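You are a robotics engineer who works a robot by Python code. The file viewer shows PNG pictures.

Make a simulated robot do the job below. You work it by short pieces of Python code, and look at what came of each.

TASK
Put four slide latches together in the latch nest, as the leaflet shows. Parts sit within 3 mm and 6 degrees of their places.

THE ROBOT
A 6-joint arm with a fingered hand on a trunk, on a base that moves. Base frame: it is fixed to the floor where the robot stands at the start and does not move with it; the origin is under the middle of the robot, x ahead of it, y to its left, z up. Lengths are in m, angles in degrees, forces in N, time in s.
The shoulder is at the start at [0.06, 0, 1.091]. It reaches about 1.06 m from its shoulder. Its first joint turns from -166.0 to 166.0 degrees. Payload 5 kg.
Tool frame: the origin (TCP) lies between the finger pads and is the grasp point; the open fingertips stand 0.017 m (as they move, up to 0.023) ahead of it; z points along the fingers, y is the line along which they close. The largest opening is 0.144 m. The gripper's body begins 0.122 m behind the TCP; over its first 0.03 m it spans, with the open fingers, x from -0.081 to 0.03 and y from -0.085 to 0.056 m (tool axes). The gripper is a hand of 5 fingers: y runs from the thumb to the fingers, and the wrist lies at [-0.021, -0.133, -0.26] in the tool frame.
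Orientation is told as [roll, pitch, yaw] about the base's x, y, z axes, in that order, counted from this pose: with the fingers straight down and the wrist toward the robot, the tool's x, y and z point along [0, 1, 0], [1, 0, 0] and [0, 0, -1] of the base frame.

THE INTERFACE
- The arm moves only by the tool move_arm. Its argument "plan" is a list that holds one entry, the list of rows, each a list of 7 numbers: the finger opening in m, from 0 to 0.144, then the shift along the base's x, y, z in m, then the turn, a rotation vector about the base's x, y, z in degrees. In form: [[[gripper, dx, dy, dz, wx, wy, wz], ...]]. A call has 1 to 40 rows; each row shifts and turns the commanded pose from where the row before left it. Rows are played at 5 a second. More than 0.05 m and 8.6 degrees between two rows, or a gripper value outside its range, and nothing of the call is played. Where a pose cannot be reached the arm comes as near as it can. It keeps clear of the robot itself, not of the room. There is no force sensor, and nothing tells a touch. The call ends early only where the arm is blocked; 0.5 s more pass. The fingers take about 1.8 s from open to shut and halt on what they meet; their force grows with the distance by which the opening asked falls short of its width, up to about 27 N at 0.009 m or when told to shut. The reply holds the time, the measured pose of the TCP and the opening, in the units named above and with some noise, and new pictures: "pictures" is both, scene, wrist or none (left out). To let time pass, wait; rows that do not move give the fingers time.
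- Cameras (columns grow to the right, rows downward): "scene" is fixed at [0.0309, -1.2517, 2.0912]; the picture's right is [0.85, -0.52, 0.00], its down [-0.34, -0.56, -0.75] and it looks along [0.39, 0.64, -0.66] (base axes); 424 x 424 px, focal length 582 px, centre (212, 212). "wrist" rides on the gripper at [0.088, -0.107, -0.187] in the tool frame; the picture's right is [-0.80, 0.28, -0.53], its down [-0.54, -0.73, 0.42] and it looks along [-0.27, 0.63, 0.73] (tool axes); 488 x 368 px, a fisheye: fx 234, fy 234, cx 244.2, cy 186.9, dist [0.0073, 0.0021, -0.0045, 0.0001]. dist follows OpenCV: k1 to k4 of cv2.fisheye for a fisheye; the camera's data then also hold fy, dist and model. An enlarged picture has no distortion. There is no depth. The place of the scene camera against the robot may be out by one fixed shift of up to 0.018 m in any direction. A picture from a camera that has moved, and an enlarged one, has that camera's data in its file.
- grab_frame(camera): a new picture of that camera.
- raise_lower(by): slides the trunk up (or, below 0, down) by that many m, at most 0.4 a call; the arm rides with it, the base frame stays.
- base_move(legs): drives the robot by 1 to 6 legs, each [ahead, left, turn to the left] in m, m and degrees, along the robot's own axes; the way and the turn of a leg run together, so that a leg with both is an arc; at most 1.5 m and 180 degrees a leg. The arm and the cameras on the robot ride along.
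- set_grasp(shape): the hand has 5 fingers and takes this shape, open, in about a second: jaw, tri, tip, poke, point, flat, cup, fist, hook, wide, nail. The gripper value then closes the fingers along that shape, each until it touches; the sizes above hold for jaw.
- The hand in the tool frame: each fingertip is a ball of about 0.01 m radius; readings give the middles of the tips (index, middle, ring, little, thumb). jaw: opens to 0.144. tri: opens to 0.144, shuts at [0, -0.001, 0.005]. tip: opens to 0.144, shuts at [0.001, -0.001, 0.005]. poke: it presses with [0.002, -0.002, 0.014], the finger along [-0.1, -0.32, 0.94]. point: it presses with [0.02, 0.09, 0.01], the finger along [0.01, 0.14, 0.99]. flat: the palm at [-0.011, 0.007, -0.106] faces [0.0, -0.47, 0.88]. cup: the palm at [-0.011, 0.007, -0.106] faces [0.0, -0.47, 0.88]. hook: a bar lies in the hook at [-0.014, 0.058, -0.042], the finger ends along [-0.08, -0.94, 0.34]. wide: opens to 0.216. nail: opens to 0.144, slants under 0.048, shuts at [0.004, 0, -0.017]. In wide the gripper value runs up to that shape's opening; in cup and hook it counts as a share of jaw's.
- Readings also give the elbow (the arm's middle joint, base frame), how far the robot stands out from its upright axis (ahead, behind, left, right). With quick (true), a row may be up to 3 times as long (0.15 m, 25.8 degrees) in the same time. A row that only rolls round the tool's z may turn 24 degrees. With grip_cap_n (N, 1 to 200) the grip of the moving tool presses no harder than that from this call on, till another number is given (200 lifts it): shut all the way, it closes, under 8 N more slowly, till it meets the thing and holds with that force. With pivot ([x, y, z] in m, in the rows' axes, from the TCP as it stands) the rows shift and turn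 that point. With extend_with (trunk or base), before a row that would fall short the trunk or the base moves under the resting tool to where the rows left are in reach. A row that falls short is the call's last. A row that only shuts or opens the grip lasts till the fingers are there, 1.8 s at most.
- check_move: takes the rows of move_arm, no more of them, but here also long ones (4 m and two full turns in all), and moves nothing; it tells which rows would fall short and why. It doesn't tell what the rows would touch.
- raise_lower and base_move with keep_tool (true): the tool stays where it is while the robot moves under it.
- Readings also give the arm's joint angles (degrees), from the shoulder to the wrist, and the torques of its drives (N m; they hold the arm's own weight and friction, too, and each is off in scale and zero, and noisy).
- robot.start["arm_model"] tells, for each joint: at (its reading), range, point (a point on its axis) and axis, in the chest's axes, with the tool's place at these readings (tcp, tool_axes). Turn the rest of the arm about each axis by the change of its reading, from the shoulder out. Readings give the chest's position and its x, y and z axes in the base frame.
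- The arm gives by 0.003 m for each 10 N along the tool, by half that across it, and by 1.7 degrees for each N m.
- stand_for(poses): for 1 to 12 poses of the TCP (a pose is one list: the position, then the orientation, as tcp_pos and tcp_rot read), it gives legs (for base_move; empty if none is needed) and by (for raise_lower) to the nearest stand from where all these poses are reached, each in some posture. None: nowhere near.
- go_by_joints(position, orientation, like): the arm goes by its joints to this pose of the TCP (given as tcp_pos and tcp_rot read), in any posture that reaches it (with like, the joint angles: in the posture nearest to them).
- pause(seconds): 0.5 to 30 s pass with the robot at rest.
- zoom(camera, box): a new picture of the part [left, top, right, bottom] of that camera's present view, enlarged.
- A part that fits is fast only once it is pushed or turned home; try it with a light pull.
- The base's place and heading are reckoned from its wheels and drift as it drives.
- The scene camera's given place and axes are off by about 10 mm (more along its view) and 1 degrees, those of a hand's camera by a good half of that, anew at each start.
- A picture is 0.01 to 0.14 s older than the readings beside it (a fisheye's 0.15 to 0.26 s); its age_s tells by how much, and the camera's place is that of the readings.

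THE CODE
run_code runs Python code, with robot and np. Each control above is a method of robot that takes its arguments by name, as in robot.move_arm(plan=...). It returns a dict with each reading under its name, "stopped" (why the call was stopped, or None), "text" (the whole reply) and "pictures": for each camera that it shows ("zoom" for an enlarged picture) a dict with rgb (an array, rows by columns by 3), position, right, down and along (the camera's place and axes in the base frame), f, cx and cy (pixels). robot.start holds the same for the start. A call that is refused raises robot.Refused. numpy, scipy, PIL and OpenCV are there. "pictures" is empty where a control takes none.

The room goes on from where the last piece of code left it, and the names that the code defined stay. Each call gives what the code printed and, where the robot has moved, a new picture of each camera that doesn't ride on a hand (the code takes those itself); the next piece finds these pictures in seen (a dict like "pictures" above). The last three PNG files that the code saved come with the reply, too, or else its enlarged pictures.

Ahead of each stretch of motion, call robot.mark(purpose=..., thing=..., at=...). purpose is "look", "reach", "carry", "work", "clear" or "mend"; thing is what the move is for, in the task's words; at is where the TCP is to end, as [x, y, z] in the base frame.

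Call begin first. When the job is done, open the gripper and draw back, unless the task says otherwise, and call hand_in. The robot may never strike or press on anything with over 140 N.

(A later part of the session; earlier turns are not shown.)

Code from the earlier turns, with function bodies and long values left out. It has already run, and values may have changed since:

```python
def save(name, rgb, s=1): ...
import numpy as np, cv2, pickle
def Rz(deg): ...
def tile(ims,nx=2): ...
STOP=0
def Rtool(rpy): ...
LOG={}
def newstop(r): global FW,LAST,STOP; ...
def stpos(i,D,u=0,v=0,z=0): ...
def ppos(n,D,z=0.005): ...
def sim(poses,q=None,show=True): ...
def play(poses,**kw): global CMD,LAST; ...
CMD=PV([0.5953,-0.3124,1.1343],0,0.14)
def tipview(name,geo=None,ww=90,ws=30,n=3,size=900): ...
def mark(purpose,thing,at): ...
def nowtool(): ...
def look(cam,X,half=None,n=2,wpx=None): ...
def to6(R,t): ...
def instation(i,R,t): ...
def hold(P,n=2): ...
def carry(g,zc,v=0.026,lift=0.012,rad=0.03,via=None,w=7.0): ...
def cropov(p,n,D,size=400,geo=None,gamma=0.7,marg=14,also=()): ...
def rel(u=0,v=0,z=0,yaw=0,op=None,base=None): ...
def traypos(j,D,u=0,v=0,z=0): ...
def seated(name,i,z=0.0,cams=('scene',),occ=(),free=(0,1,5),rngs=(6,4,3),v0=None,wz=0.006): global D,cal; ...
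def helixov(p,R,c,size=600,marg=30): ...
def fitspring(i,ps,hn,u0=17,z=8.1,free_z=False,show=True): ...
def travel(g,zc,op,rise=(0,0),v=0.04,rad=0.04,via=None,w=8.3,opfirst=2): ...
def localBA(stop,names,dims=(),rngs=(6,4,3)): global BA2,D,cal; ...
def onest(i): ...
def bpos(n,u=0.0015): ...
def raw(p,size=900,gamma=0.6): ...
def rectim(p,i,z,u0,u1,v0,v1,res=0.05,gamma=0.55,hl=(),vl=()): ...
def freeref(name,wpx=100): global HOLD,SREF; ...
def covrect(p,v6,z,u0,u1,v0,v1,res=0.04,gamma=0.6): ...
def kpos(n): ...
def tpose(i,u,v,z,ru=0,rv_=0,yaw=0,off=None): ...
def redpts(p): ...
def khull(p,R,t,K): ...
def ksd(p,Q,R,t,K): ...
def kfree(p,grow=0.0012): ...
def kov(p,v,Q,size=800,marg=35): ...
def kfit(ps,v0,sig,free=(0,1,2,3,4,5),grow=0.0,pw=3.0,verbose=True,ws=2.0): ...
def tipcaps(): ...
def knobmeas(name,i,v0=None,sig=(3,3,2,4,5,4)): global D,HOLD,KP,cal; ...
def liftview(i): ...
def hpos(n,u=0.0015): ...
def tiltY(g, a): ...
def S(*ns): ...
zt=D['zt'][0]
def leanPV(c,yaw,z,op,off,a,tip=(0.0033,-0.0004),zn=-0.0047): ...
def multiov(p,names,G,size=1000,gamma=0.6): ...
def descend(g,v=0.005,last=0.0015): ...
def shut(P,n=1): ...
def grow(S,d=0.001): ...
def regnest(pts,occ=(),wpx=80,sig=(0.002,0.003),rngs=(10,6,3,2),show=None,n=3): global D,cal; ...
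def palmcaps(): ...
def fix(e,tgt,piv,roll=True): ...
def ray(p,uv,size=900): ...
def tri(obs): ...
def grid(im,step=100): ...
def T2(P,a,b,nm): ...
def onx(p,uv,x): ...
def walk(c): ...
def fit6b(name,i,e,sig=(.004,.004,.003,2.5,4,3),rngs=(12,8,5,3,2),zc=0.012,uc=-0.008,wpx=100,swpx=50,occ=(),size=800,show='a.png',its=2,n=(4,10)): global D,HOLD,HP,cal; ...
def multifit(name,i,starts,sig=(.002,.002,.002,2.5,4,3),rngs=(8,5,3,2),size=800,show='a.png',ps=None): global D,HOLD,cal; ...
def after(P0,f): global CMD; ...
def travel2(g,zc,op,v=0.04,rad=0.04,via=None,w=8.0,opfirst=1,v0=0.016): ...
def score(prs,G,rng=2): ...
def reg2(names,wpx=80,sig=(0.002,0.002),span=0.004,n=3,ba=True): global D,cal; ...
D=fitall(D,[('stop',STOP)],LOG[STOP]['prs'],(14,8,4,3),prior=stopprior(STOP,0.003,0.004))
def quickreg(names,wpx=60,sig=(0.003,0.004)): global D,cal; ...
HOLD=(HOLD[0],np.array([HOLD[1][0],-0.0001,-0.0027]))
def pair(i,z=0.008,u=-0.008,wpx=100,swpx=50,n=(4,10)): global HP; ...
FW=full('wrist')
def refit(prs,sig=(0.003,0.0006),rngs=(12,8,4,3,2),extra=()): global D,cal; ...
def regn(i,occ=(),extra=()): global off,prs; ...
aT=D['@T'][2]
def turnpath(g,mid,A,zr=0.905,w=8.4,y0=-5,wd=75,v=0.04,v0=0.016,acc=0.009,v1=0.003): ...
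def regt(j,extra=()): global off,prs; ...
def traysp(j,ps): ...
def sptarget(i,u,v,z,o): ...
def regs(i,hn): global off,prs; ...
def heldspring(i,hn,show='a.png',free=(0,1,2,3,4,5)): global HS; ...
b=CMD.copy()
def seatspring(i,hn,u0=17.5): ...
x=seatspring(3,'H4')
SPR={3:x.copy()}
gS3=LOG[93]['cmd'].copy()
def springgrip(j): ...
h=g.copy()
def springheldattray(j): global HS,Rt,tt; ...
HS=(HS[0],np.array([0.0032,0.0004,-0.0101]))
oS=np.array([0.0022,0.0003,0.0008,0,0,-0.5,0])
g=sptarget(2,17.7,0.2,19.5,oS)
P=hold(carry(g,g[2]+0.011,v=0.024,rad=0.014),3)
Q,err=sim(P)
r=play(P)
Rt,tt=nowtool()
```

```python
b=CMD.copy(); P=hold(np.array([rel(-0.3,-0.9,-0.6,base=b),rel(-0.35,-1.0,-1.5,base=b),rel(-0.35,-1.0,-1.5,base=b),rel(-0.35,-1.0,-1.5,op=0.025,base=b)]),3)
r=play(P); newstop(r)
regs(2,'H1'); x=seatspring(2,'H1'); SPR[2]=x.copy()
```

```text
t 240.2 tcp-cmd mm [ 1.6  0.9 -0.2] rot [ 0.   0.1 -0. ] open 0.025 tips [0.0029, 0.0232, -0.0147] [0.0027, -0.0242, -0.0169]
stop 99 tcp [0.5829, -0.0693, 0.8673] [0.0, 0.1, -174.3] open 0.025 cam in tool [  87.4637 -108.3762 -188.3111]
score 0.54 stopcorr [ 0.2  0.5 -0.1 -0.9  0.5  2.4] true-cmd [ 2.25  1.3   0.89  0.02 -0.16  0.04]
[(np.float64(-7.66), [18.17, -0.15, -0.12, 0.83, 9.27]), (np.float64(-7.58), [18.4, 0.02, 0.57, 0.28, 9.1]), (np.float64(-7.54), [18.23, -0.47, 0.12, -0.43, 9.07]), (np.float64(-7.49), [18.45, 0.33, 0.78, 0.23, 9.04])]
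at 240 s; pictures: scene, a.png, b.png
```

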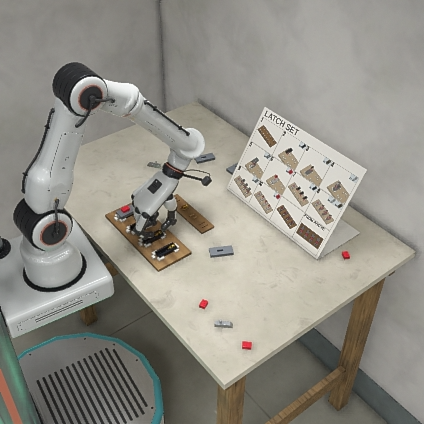

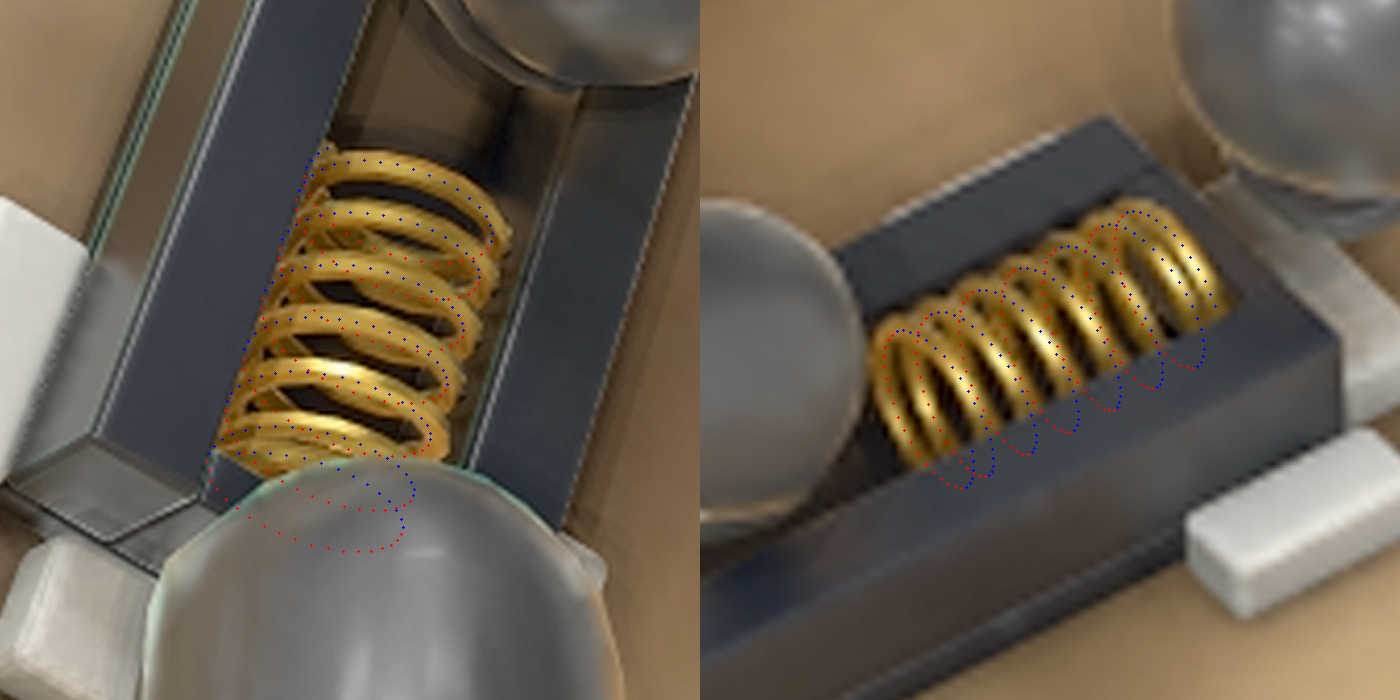

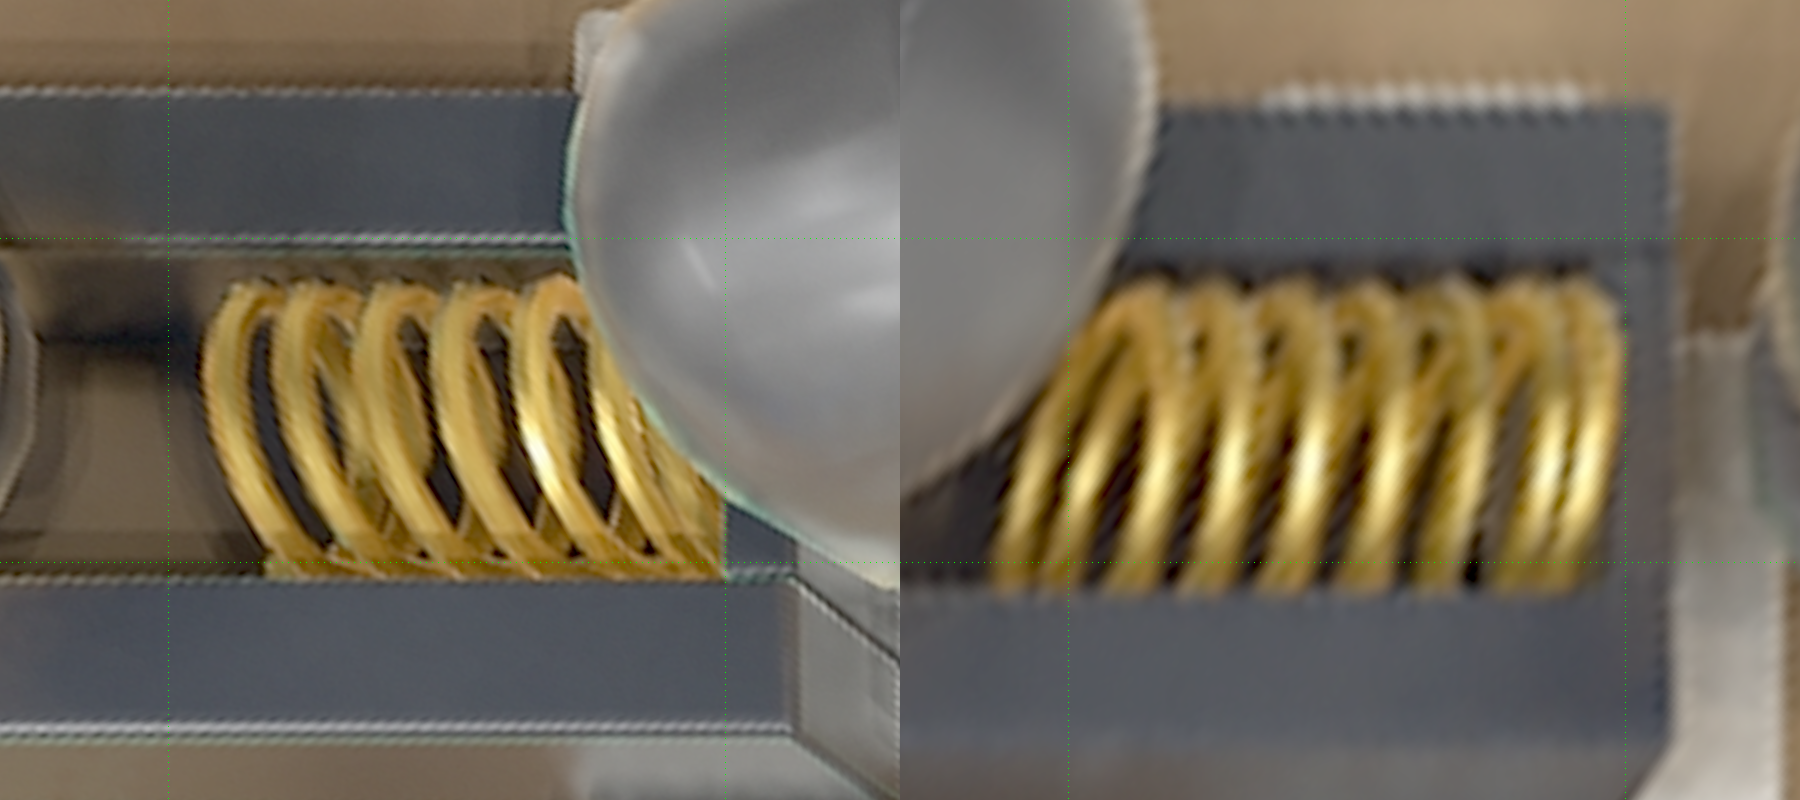

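```python
g=springgrip(1); h=g.copy(); h[2]+=0.003
P=travel(h,0.882,0.032,rad=0.016,v=0.034,opfirst=3); P=shut(hold(np.r_[P,[g]],1),2); Q,err=sim(P); assert err<1
mark('reach','spring',g); r=play(P,grip_cap_n=6); newstop(r)
springheldattray(1)
```

```text
rows 15 ikerr 0.0 max step [1. 4. 6. 1. 3. 1.] end q [-12.  40.  88. -30. 107. 151.] min [-12.  19.  88. -32.  94. 149.] max [ -7.  40. 119. -27. 110. 153.]
t 243.8 tcp-cmd mm [-0.5  0.   2. ] rot [ 0.1  0.  -0.5] open 0.0197 tips [0.0042, 0.0189, -0.0158] [0.003, -0.0198, -0.0172]
stop 100 tcp [0.7166, 0.004, 0.853] [0.1, 0.0, -174.4] open 0.0197 cam in tool [  87.4875 -110.1201 -186.5476]
score 0.74 stopcorr [-0.6  0.7  0.2 -1.5 -0.8  2.6] true-cmd [ 1.29  0.81  1.61  0.13 -0.21 -0.45]
spring base in tool [ 2.56 -0.07 -3.88]
spring in tray [-1.03  0.2   0.37  0.14] -7.87
[  2.38   0.99 -10.04]
at 244 s; pictures: scene, a.png
```

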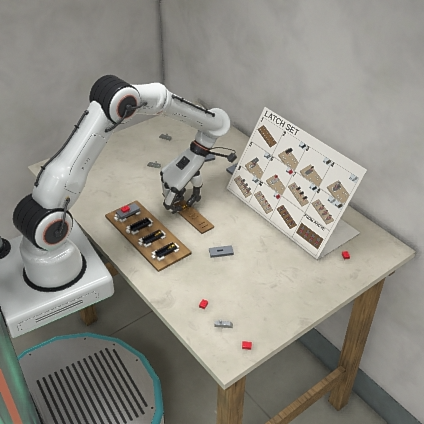

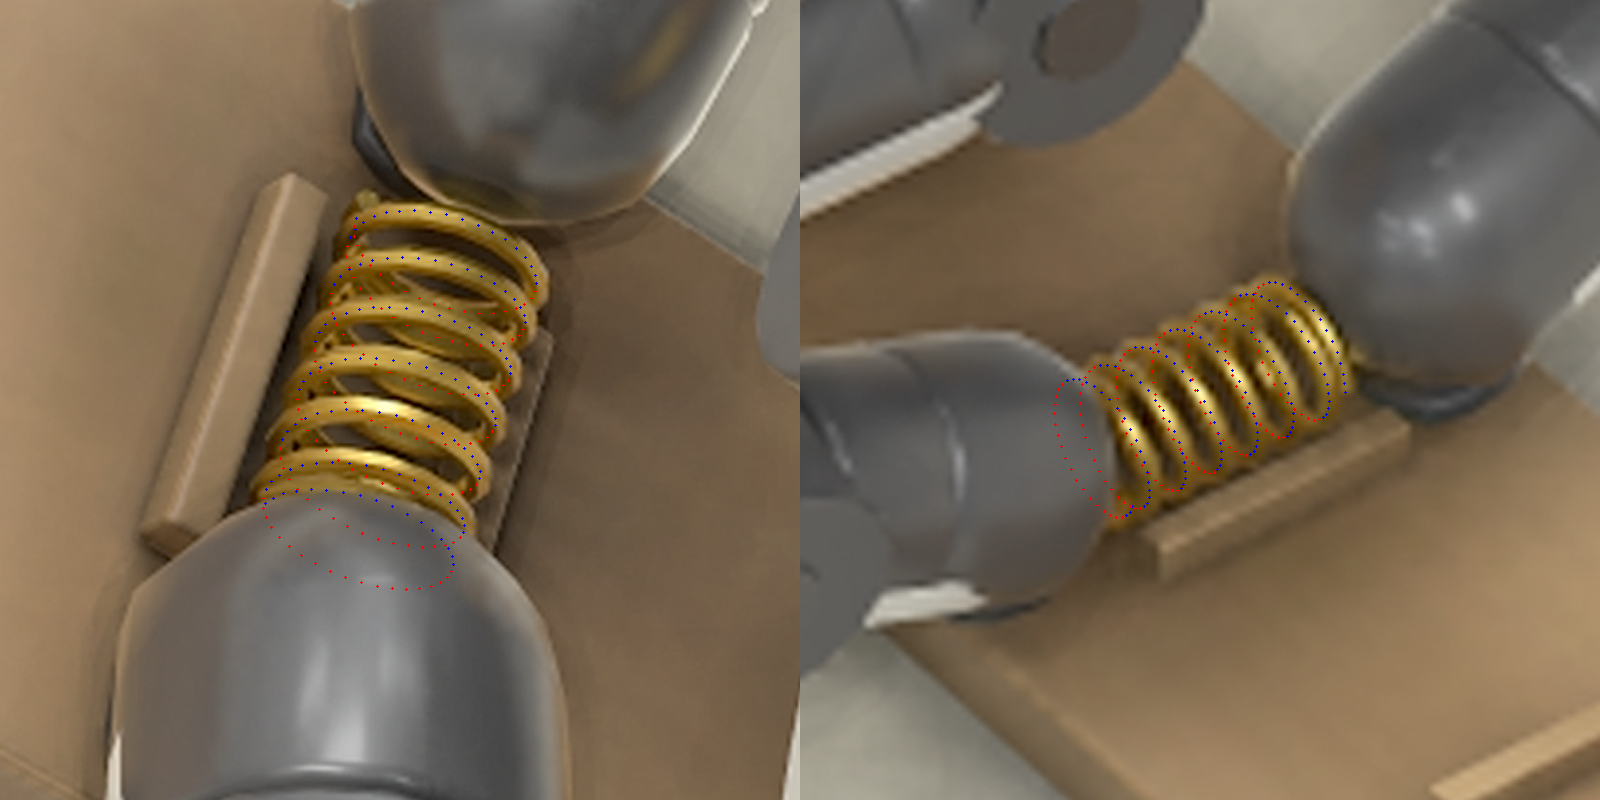

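```python
HS=(HS[0],np.array([0.0029,0.0005,-0.0099]))
oS=np.array([0.0024,0.0012,0.0003,0,0,-0.2,0])
g=sptarget(1,17.4,-0.2,19.5,oS); g[5]-=0.8
P0=np.array([rel(z=2.0),rel(z=2.8)])
P=hold(after(P0,lambda:carry(g,g[2]+0.011,v=0.024,rad=0.014)),3); P[:,6]=0; Q,err=sim(P); assert err<1
mark('carry','spring',sptarget(1,17.5,-0.2,17,oS))
r=play(P); newstop(r)
regs(1,'H2'); Rt,tt=nowtool(); print('by the hand',np.round(instation(1,np.eye(3),tt+Rt@HS[1])[:3],2)); e=heldspring(1,'H2')
```

```text
rows 17 ikerr 0.0 max step [0. 3. 5. 2. 3. 2.] end q [-15.  20. 118. -22.  94. 159.] min [-15.  20.  88. -32.  94. 150.] max [-12.  40. 118. -22. 110. 159.]
t 247.4 tcp-cmd mm [ 0.5  0.8 -0.5] rot [-0.2  0.  -0. ] open 0.0165 tips [0.004, 0.018, -0.0164] [0.0027, -0.0187, -0.0189]
stop 101 tcp [0.5743, -0.0004, 0.8692] [-0.2, 0.0, -174.6] open 0.0165 cam in tool [  87.2689 -107.7034 -188.4058]
score 0.6 stopcorr [ 1.5  0.5 -0.6 -1.   0.3  1.4] true-cmd [ 2.05  1.41  0.04 -0.15 -0.19 -0.05]
by the hand [17.07  0.03 19.24]
[np.float64(-7.76), np.float64(-7.75), np.float64(-7.75)] change [-0.05 -0.03  0.53 -0.77 -0.41  1.71] spring u,v,z,pitch,yaw [17.03 -0.   19.77 -0.94  1.44] in tool [  2.9   0.5 -10.4]
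at 247 s; pictures: scene, a.png
```

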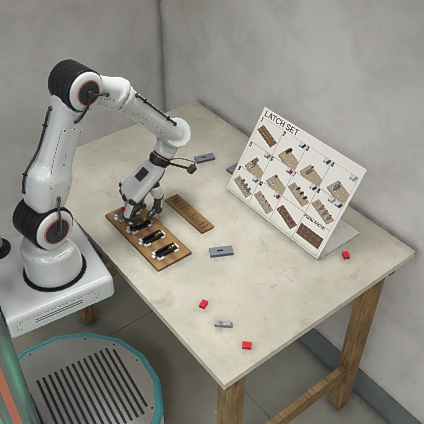

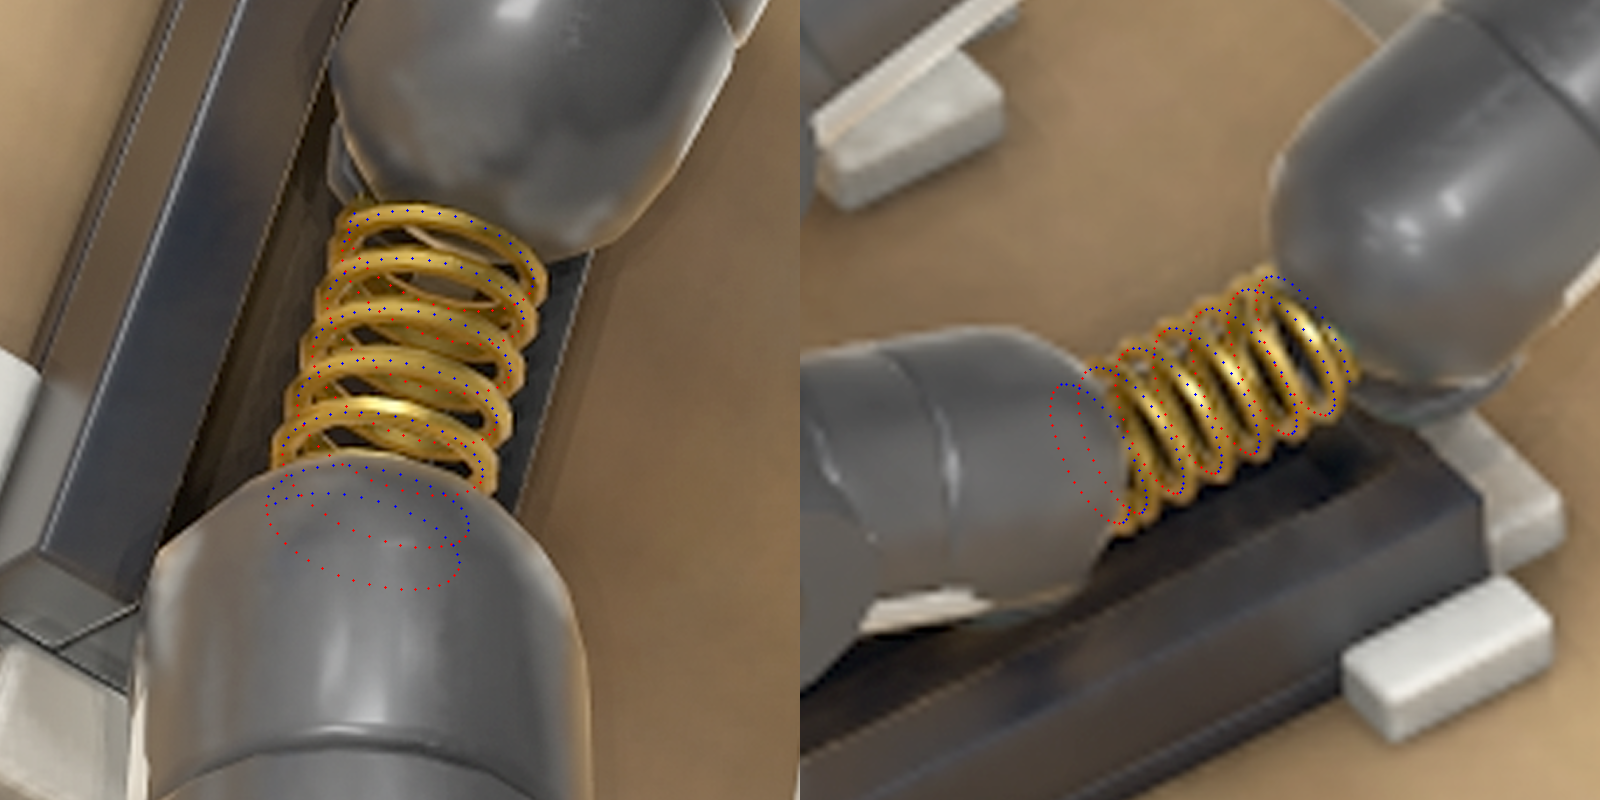

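```python
b=CMD.copy(); P=hold(np.array([rel(0.2,-0.2,-1.2,base=b),rel(0.2,-0.2,-2.5,base=b),rel(0.2,-0.2,-2.5,base=b),rel(0.2,-0.2,-2.5,op=0.025,base=b)]),3)
r=play(P); newstop(r)
regs(1,'H2'); x=seatspring(1,'H2'); SPR[1]=x.copy()
```

```text
t 249.9 tcp-cmd mm [0.3 0.6 0.6] rot [-0.2  0.  -0. ] open 0.0258 tips [0.0028, 0.0228, -0.0163] [0.003, -0.0237, -0.0185]
stop 102 tcp [0.5744, -0.0007, 0.8678] [-0.2, 0.0, -174.6] open 0.0258 cam in tool [  88.2162 -109.221  -188.3091]
score 0.62 stopcorr [-0.1  1.2 -0.5  0.3  0.7  0.8] true-cmd [ 2.1   1.44  1.12 -0.18 -0.16 -0.14]
[(np.float64(-7.67), [15.44, -0.87, -0.17, 0.03, 9.26]), (np.float64(-7.67), [15.62, -0.67, 0.41, 0.64, 9.32]), (np.float64(-7.66), [15.41, -0.81, 0.01, 0.29, 9.25]), (np.float64(-7.64), [15.72, -0.64, 0.7, 0.16, 9.19])]
at 250 s; pictures: scene, a.png, b.png
```

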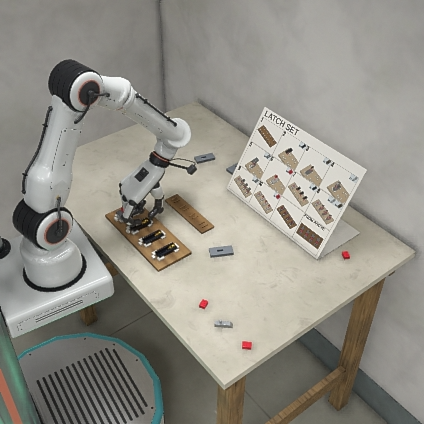

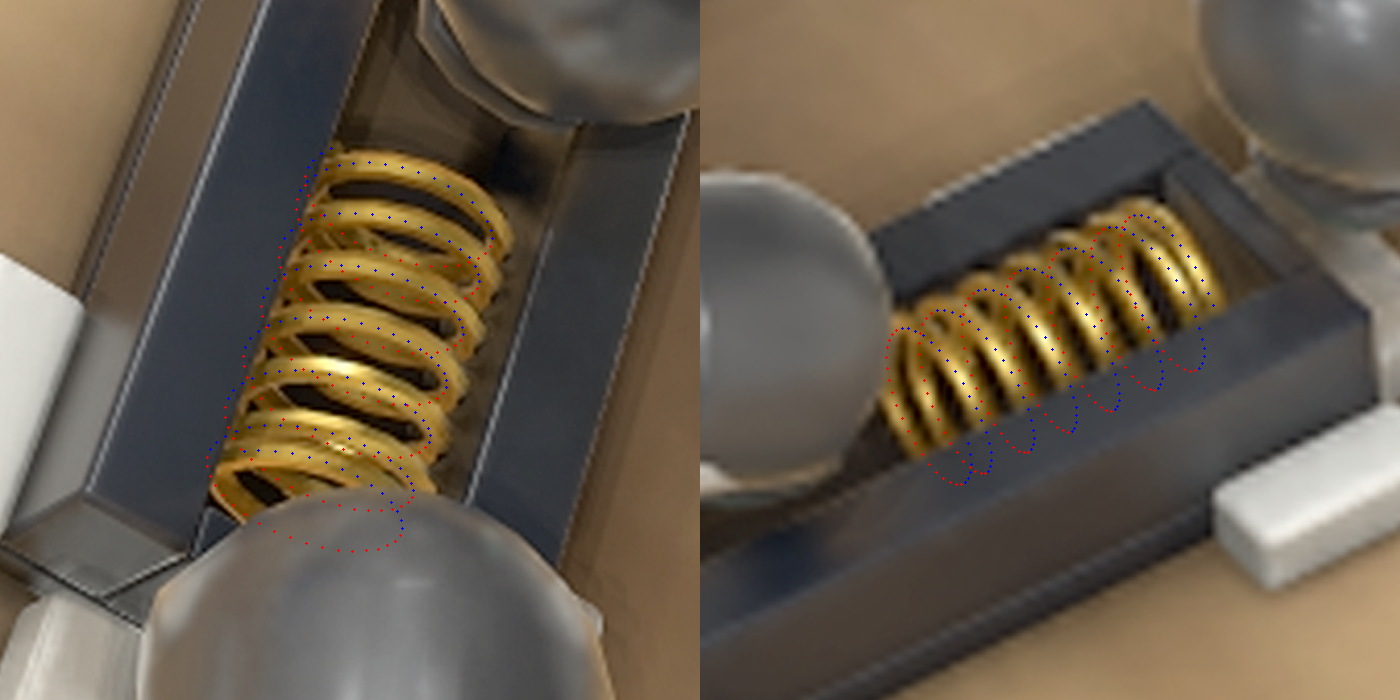

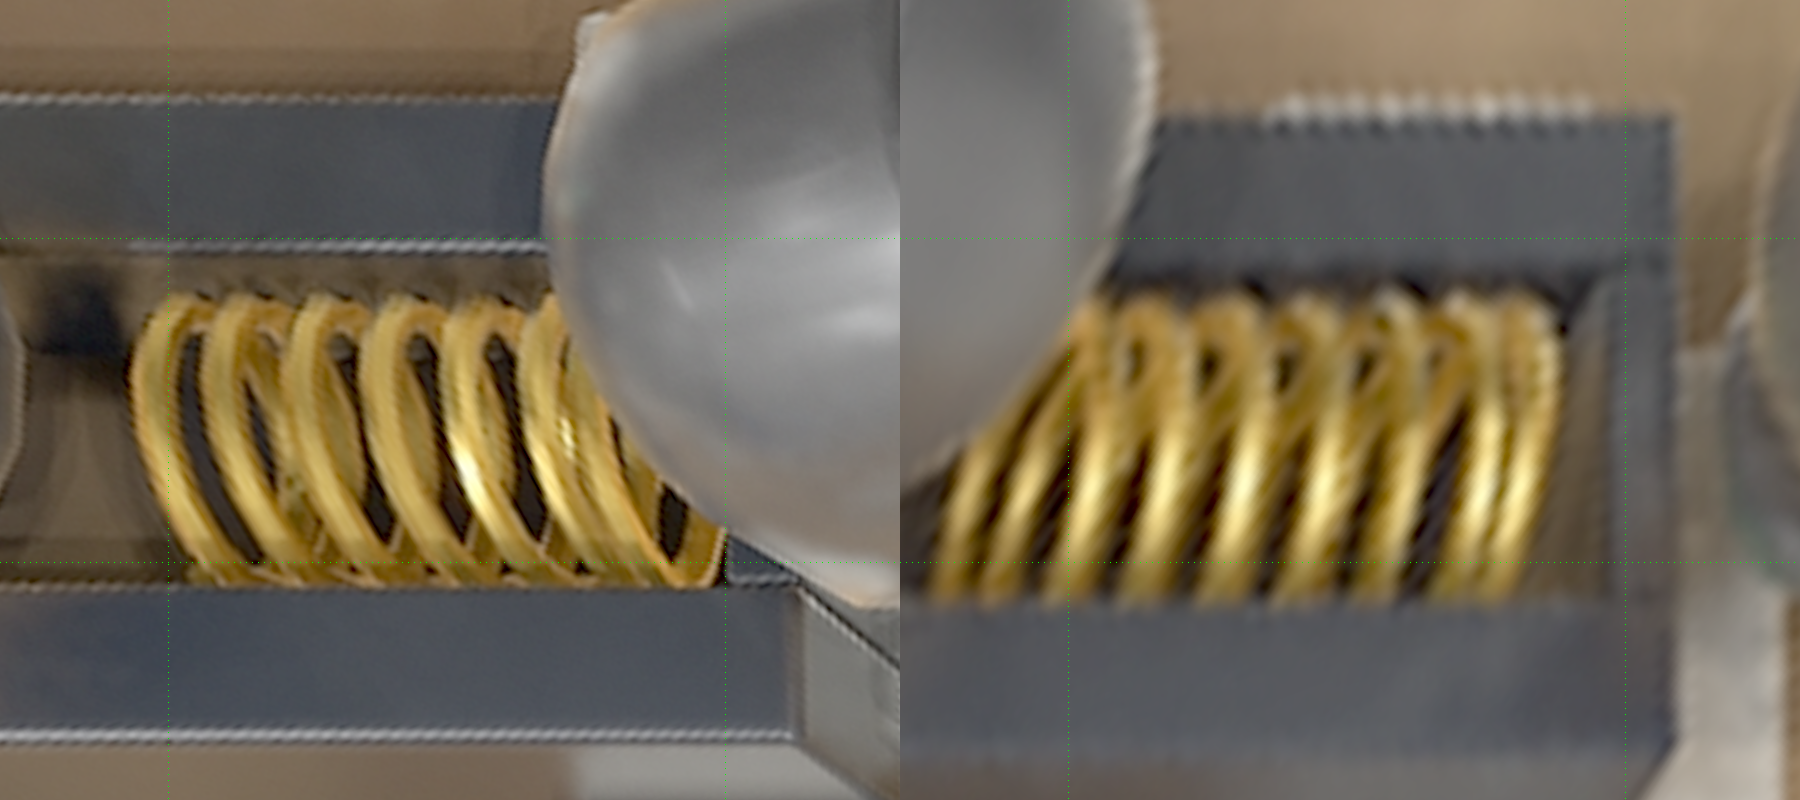

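```python
b=CMD.copy(); P=hold(np.array([rel(1.8,0,-1.2,base=b),rel(4.2,0,-1.6,base=b),rel(6.0,0,-1.6,base=b),rel(7.1,0,-1.6,base=b)]),3)
mark('work','spring',P[-1]); r=play(P); newstop(r)
regs(1,'H2'); x=seatspring(1,'H2'); SPR[1]=x.copy()
```

```text
t 251.4 tcp-cmd mm [ 0.1  1.1 -0.6] rot [-0.2 -0.1 -0. ] open 0.025 tips [0.0028, 0.0228, -0.0163] [0.003, -0.0237, -0.0185]
stop 103 tcp [0.5812, 0.0005, 0.865] [-0.2, -0.1, -174.6] open 0.025 cam in tool [  87.2426 -108.1801 -188.9948]
score 0.59 stopcorr [ 0.8  0.   0.1 -1.4 -0.1  3. ] true-cmd [ 1.42  1.35  1.3  -0.16 -0.31 -0.06]
[(np.float64(-7.01), [19.12, 0.48, 0.56, 0.12, 9.17]), (np.float64(-7.0), [18.88, 0.5, 0.01, 0.1, 9.13]), (np.float64(-6.95), [19.27, 0.52, 0.85, 0.11, 9.08]), (np.float64(-6.85), [18.98, -0.57, -0.01, 0.43, 8.86])]
at 251 s; pictures: scene, a.png, b.png
```

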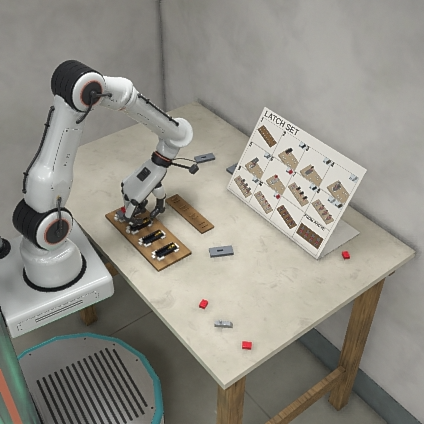

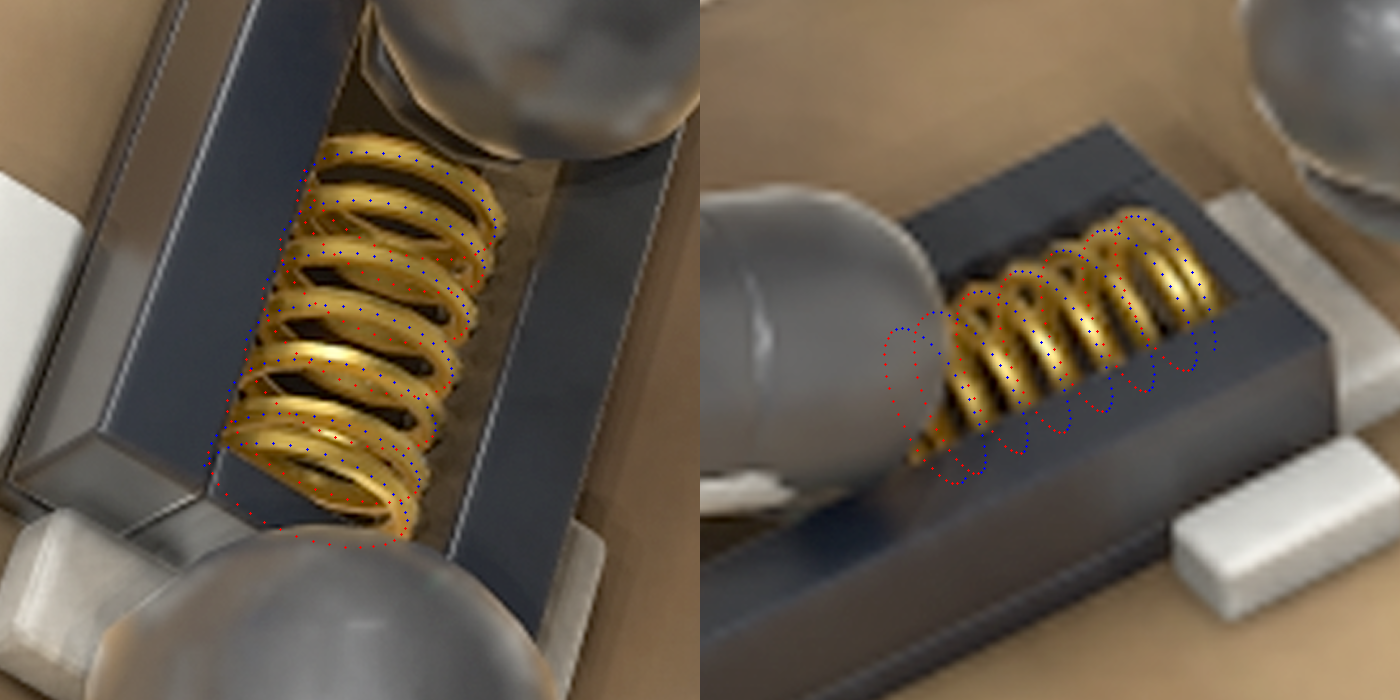

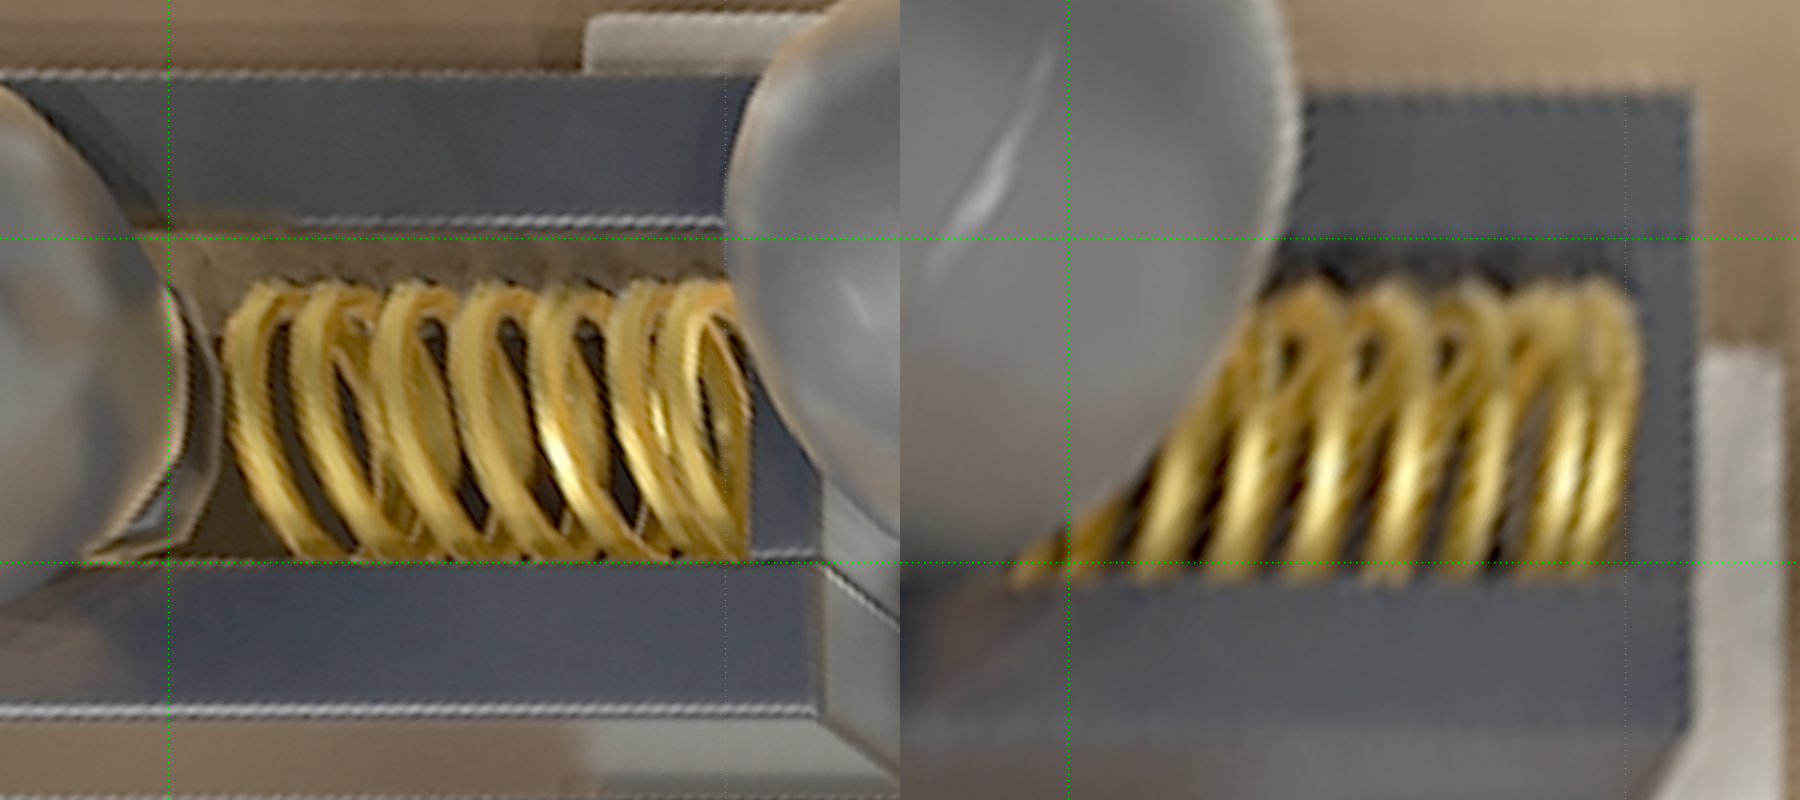

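```python
n='B4'; offR=np.array([0.0012,0.0,-0.0005,0,0,-0.3,0])
g=leanPV(bpos(n),D['@'+n][2]+90-360,zt+0.020,0.024,offR,0)
P=hold(travel(g,0.890,0.025,rad=0.025),3); Q,err=sim(P); assert err<1; print(np.round(P[:4],4))
mark('reach','bolt',leanPV(bpos(n),D['@'+n][2]+90-360,zt-0.003,0.024,offR,0))
r=play(P,grip_cap_n=10); newstop(r)
save('b.png',FW['rgb'],2)
prs,off=reg2(['B4','K3'],wpx=66)
seated('H2',1); ps2=look('scene',stpos(2,D,v=0.035,z=0.012),wpx=90,n=12); ps2['caps']=[]
save('a.png',tile([cropov(p,k,D,700,marg=60) for p,k in prs]+[raw(ps2,700)],3))
```

```text
rows 21 ikerr 0.0 max step [4. 2. 2. 4. 4. 5.] end q [ 33.  18. 121. -65.  63. 110.] min [-15.  13. 116. -65.  63. 108.] max [ 33.  22. 125. -22.  98. 158.]
[[   0.5811   -0.0006    0.8724    0.        0.     -174.5758    0.025 ]
 [   0.581    -0.0051    0.886     0.        0.     -174.0893    0.025 ]
 [   0.5804   -0.028     0.89      0.        0.     -171.6093    0.025 ]
 [   0.5796   -0.0599    0.89      0.        0.     -168.1465    0.025 ]]
t 256.5 tcp-cmd mm [ 1.  -0.  -1.8] rot [ 0.1 -0.1 -0.4] open 0.024 tips [0.004, 0.0232, -0.0149] [0.003, -0.0237, -0.0185]
stop 104 tcp [0.571, -0.4499, 0.8679] [0.1, -0.1, -126.3] open 0.024 cam in tool [  88.1353 -108.342  -189.0358]
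scores [0.53, 0.45, 0.33, 0.3, 0.27, 0.2, 0.17, 0.15, 0.14]
stopcorr [ 0.1 -0.8 -1.4  3.8  5.5 -1. ] true-cmd [ 0.79  0.79 -0.59 -0.38 -0.24 -0.55]
H2/s:199/206:0.16
H2 in station [0.67 0.79 0.   0.   0.   0.12]
at 256 s; pictures: scene, b.png
```

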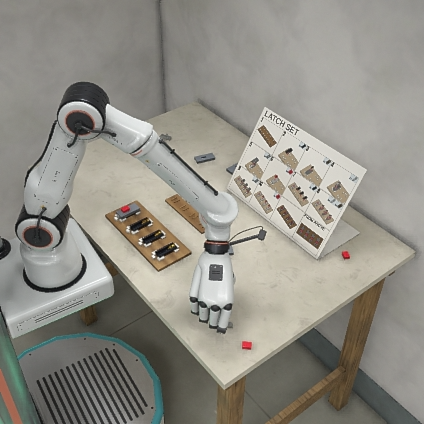

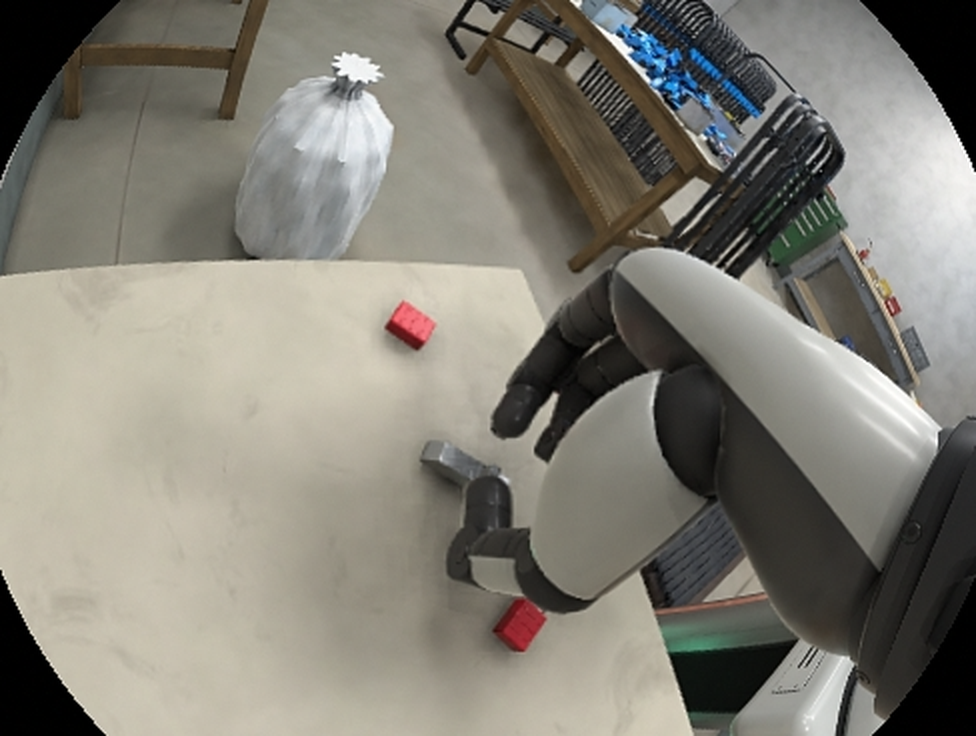

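```python
pk=look('wrist',ppos('K2',D),wpx=60,n=3); LOG[STOP]['prs']=prs+[(pk,'K2')]
print(np.round(D['@B4'],4),np.round(D['@K3'],4))
off=localBA(STOP,['B4','K3','K2'],rngs=(12,8,5,3)); print(np.round(D['@B4'],4),np.round(D['@K3'],4),np.round(D['@K2'],4))
save('a.png',tile([cropov(p,k,D,700,marg=50) for p,k in LOG[STOP]['prs']]+[raw(ps2,700)],2))
```

```text
[  0.5753  -0.4524 143.816 ] [  0.5892  -0.5381 -36.617 ]
B4/w:213/228:0.47 K3/w:186/186:0.30 K2/w:190/205:0.27
stopcorr [-0.2  1.8 -1.5 -6.1  4.3  2.1] true-cmd [ 0.81  1.04 -0.5   0.01 -0.66 -0.37]
[  0.5752  -0.4523 144.2469] [  0.5887  -0.5387 -36.7814] [ 0.566  -0.3661 32.1141]
at 256 s; pictures: a.png
```

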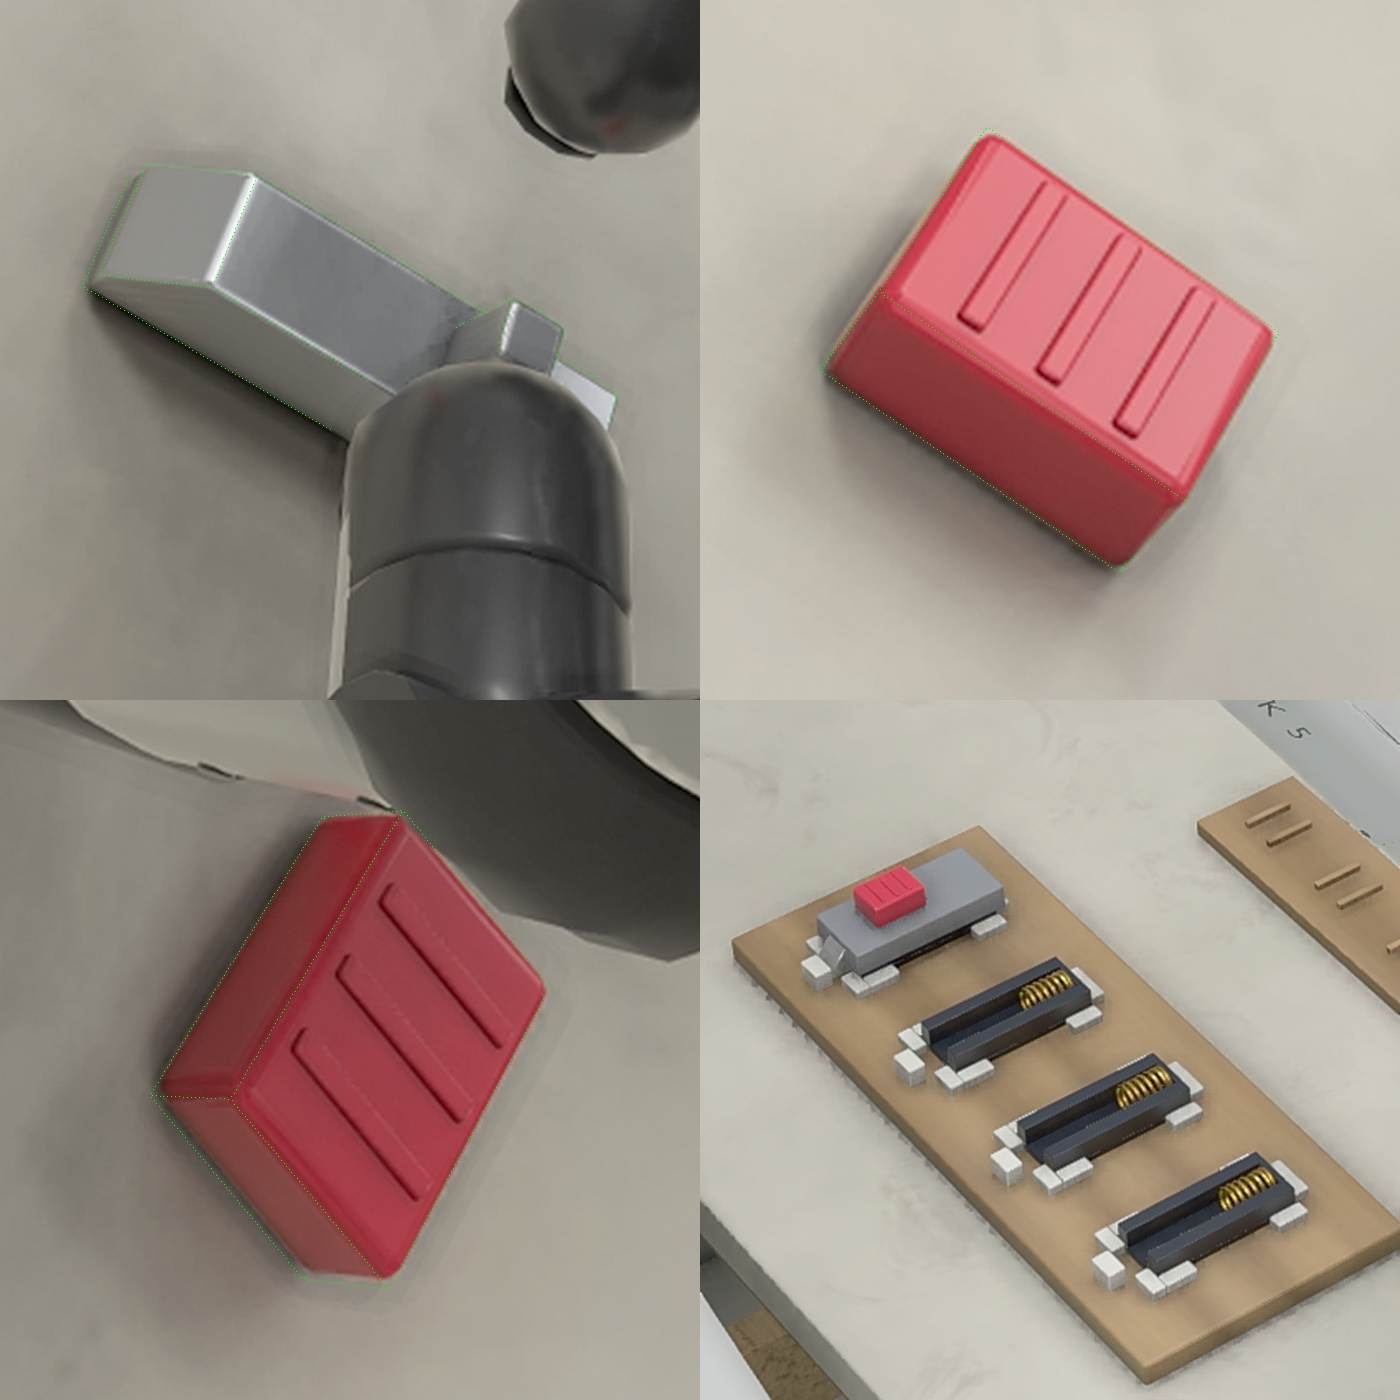

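```python
o=off.copy(); o[2]=-0.0003
g=leanPV(bpos('B4'),D['@B4'][2]+90-360,zt-0.0027,0.025,o,4); print(np.round((g-CMD)*[1000,1000,1000,1,1,1,1],1))
P=descend(g,v=0.007); P[0,3:6]=(CMD[3:6]+g[3:6])/2; P=hold(P,3); sim(P)
r=play(P); newstop(r)
off=quickreg(['K3','B4','K2']); Rp,tp=freeref('B4',wpx=80); print('in tool',np.round(HOLD[1]*1000,1),np.round(to6(Rtool([0,0,90])@HOLD[0],HOLD[1])[3:],2))
FP=tipview('B4',ww=80,ws=30)
```

```text
[  0.6  -1.2 -23.1   4.    0.    0.5   0. ]
rows 8 ikerr 0.0 max step [1. 1. 2. 2. 3. 4.] end q [ 33.  19. 125. -69.  57. 120.] min [ 32.  17. 121. -69.  57. 110.] max [ 33.  19. 125. -65.  64. 120.]
t 258.2 tcp-cmd mm [-0.2  1.3 -0.5] rot [ 0.   0.1 -0.2] open 0.024 tips [0.004, 0.0232, -0.0149] [0.003, -0.0237, -0.0185]
stop 105 tcp [0.5704, -0.4497, 0.846] [4.0, 0.1, -125.6] open 0.024 cam in tool [  89.381  -107.3554 -186.8331]
K3/w:200/200:1.18 B4/w:350/364:0.88 K2/w:145/204:0.39
stopcorr [-0.4  3.  -0.5 -4.8  6.6 -0.3] true-cmd [-0.36  2.32 -0.3  -0.14 -0.47 -0.27]
in tool [ 6.3 -0.  -2.5] [-0.46 -3.86 -0.12]
at 258 s; pictures: scene, b.png
```

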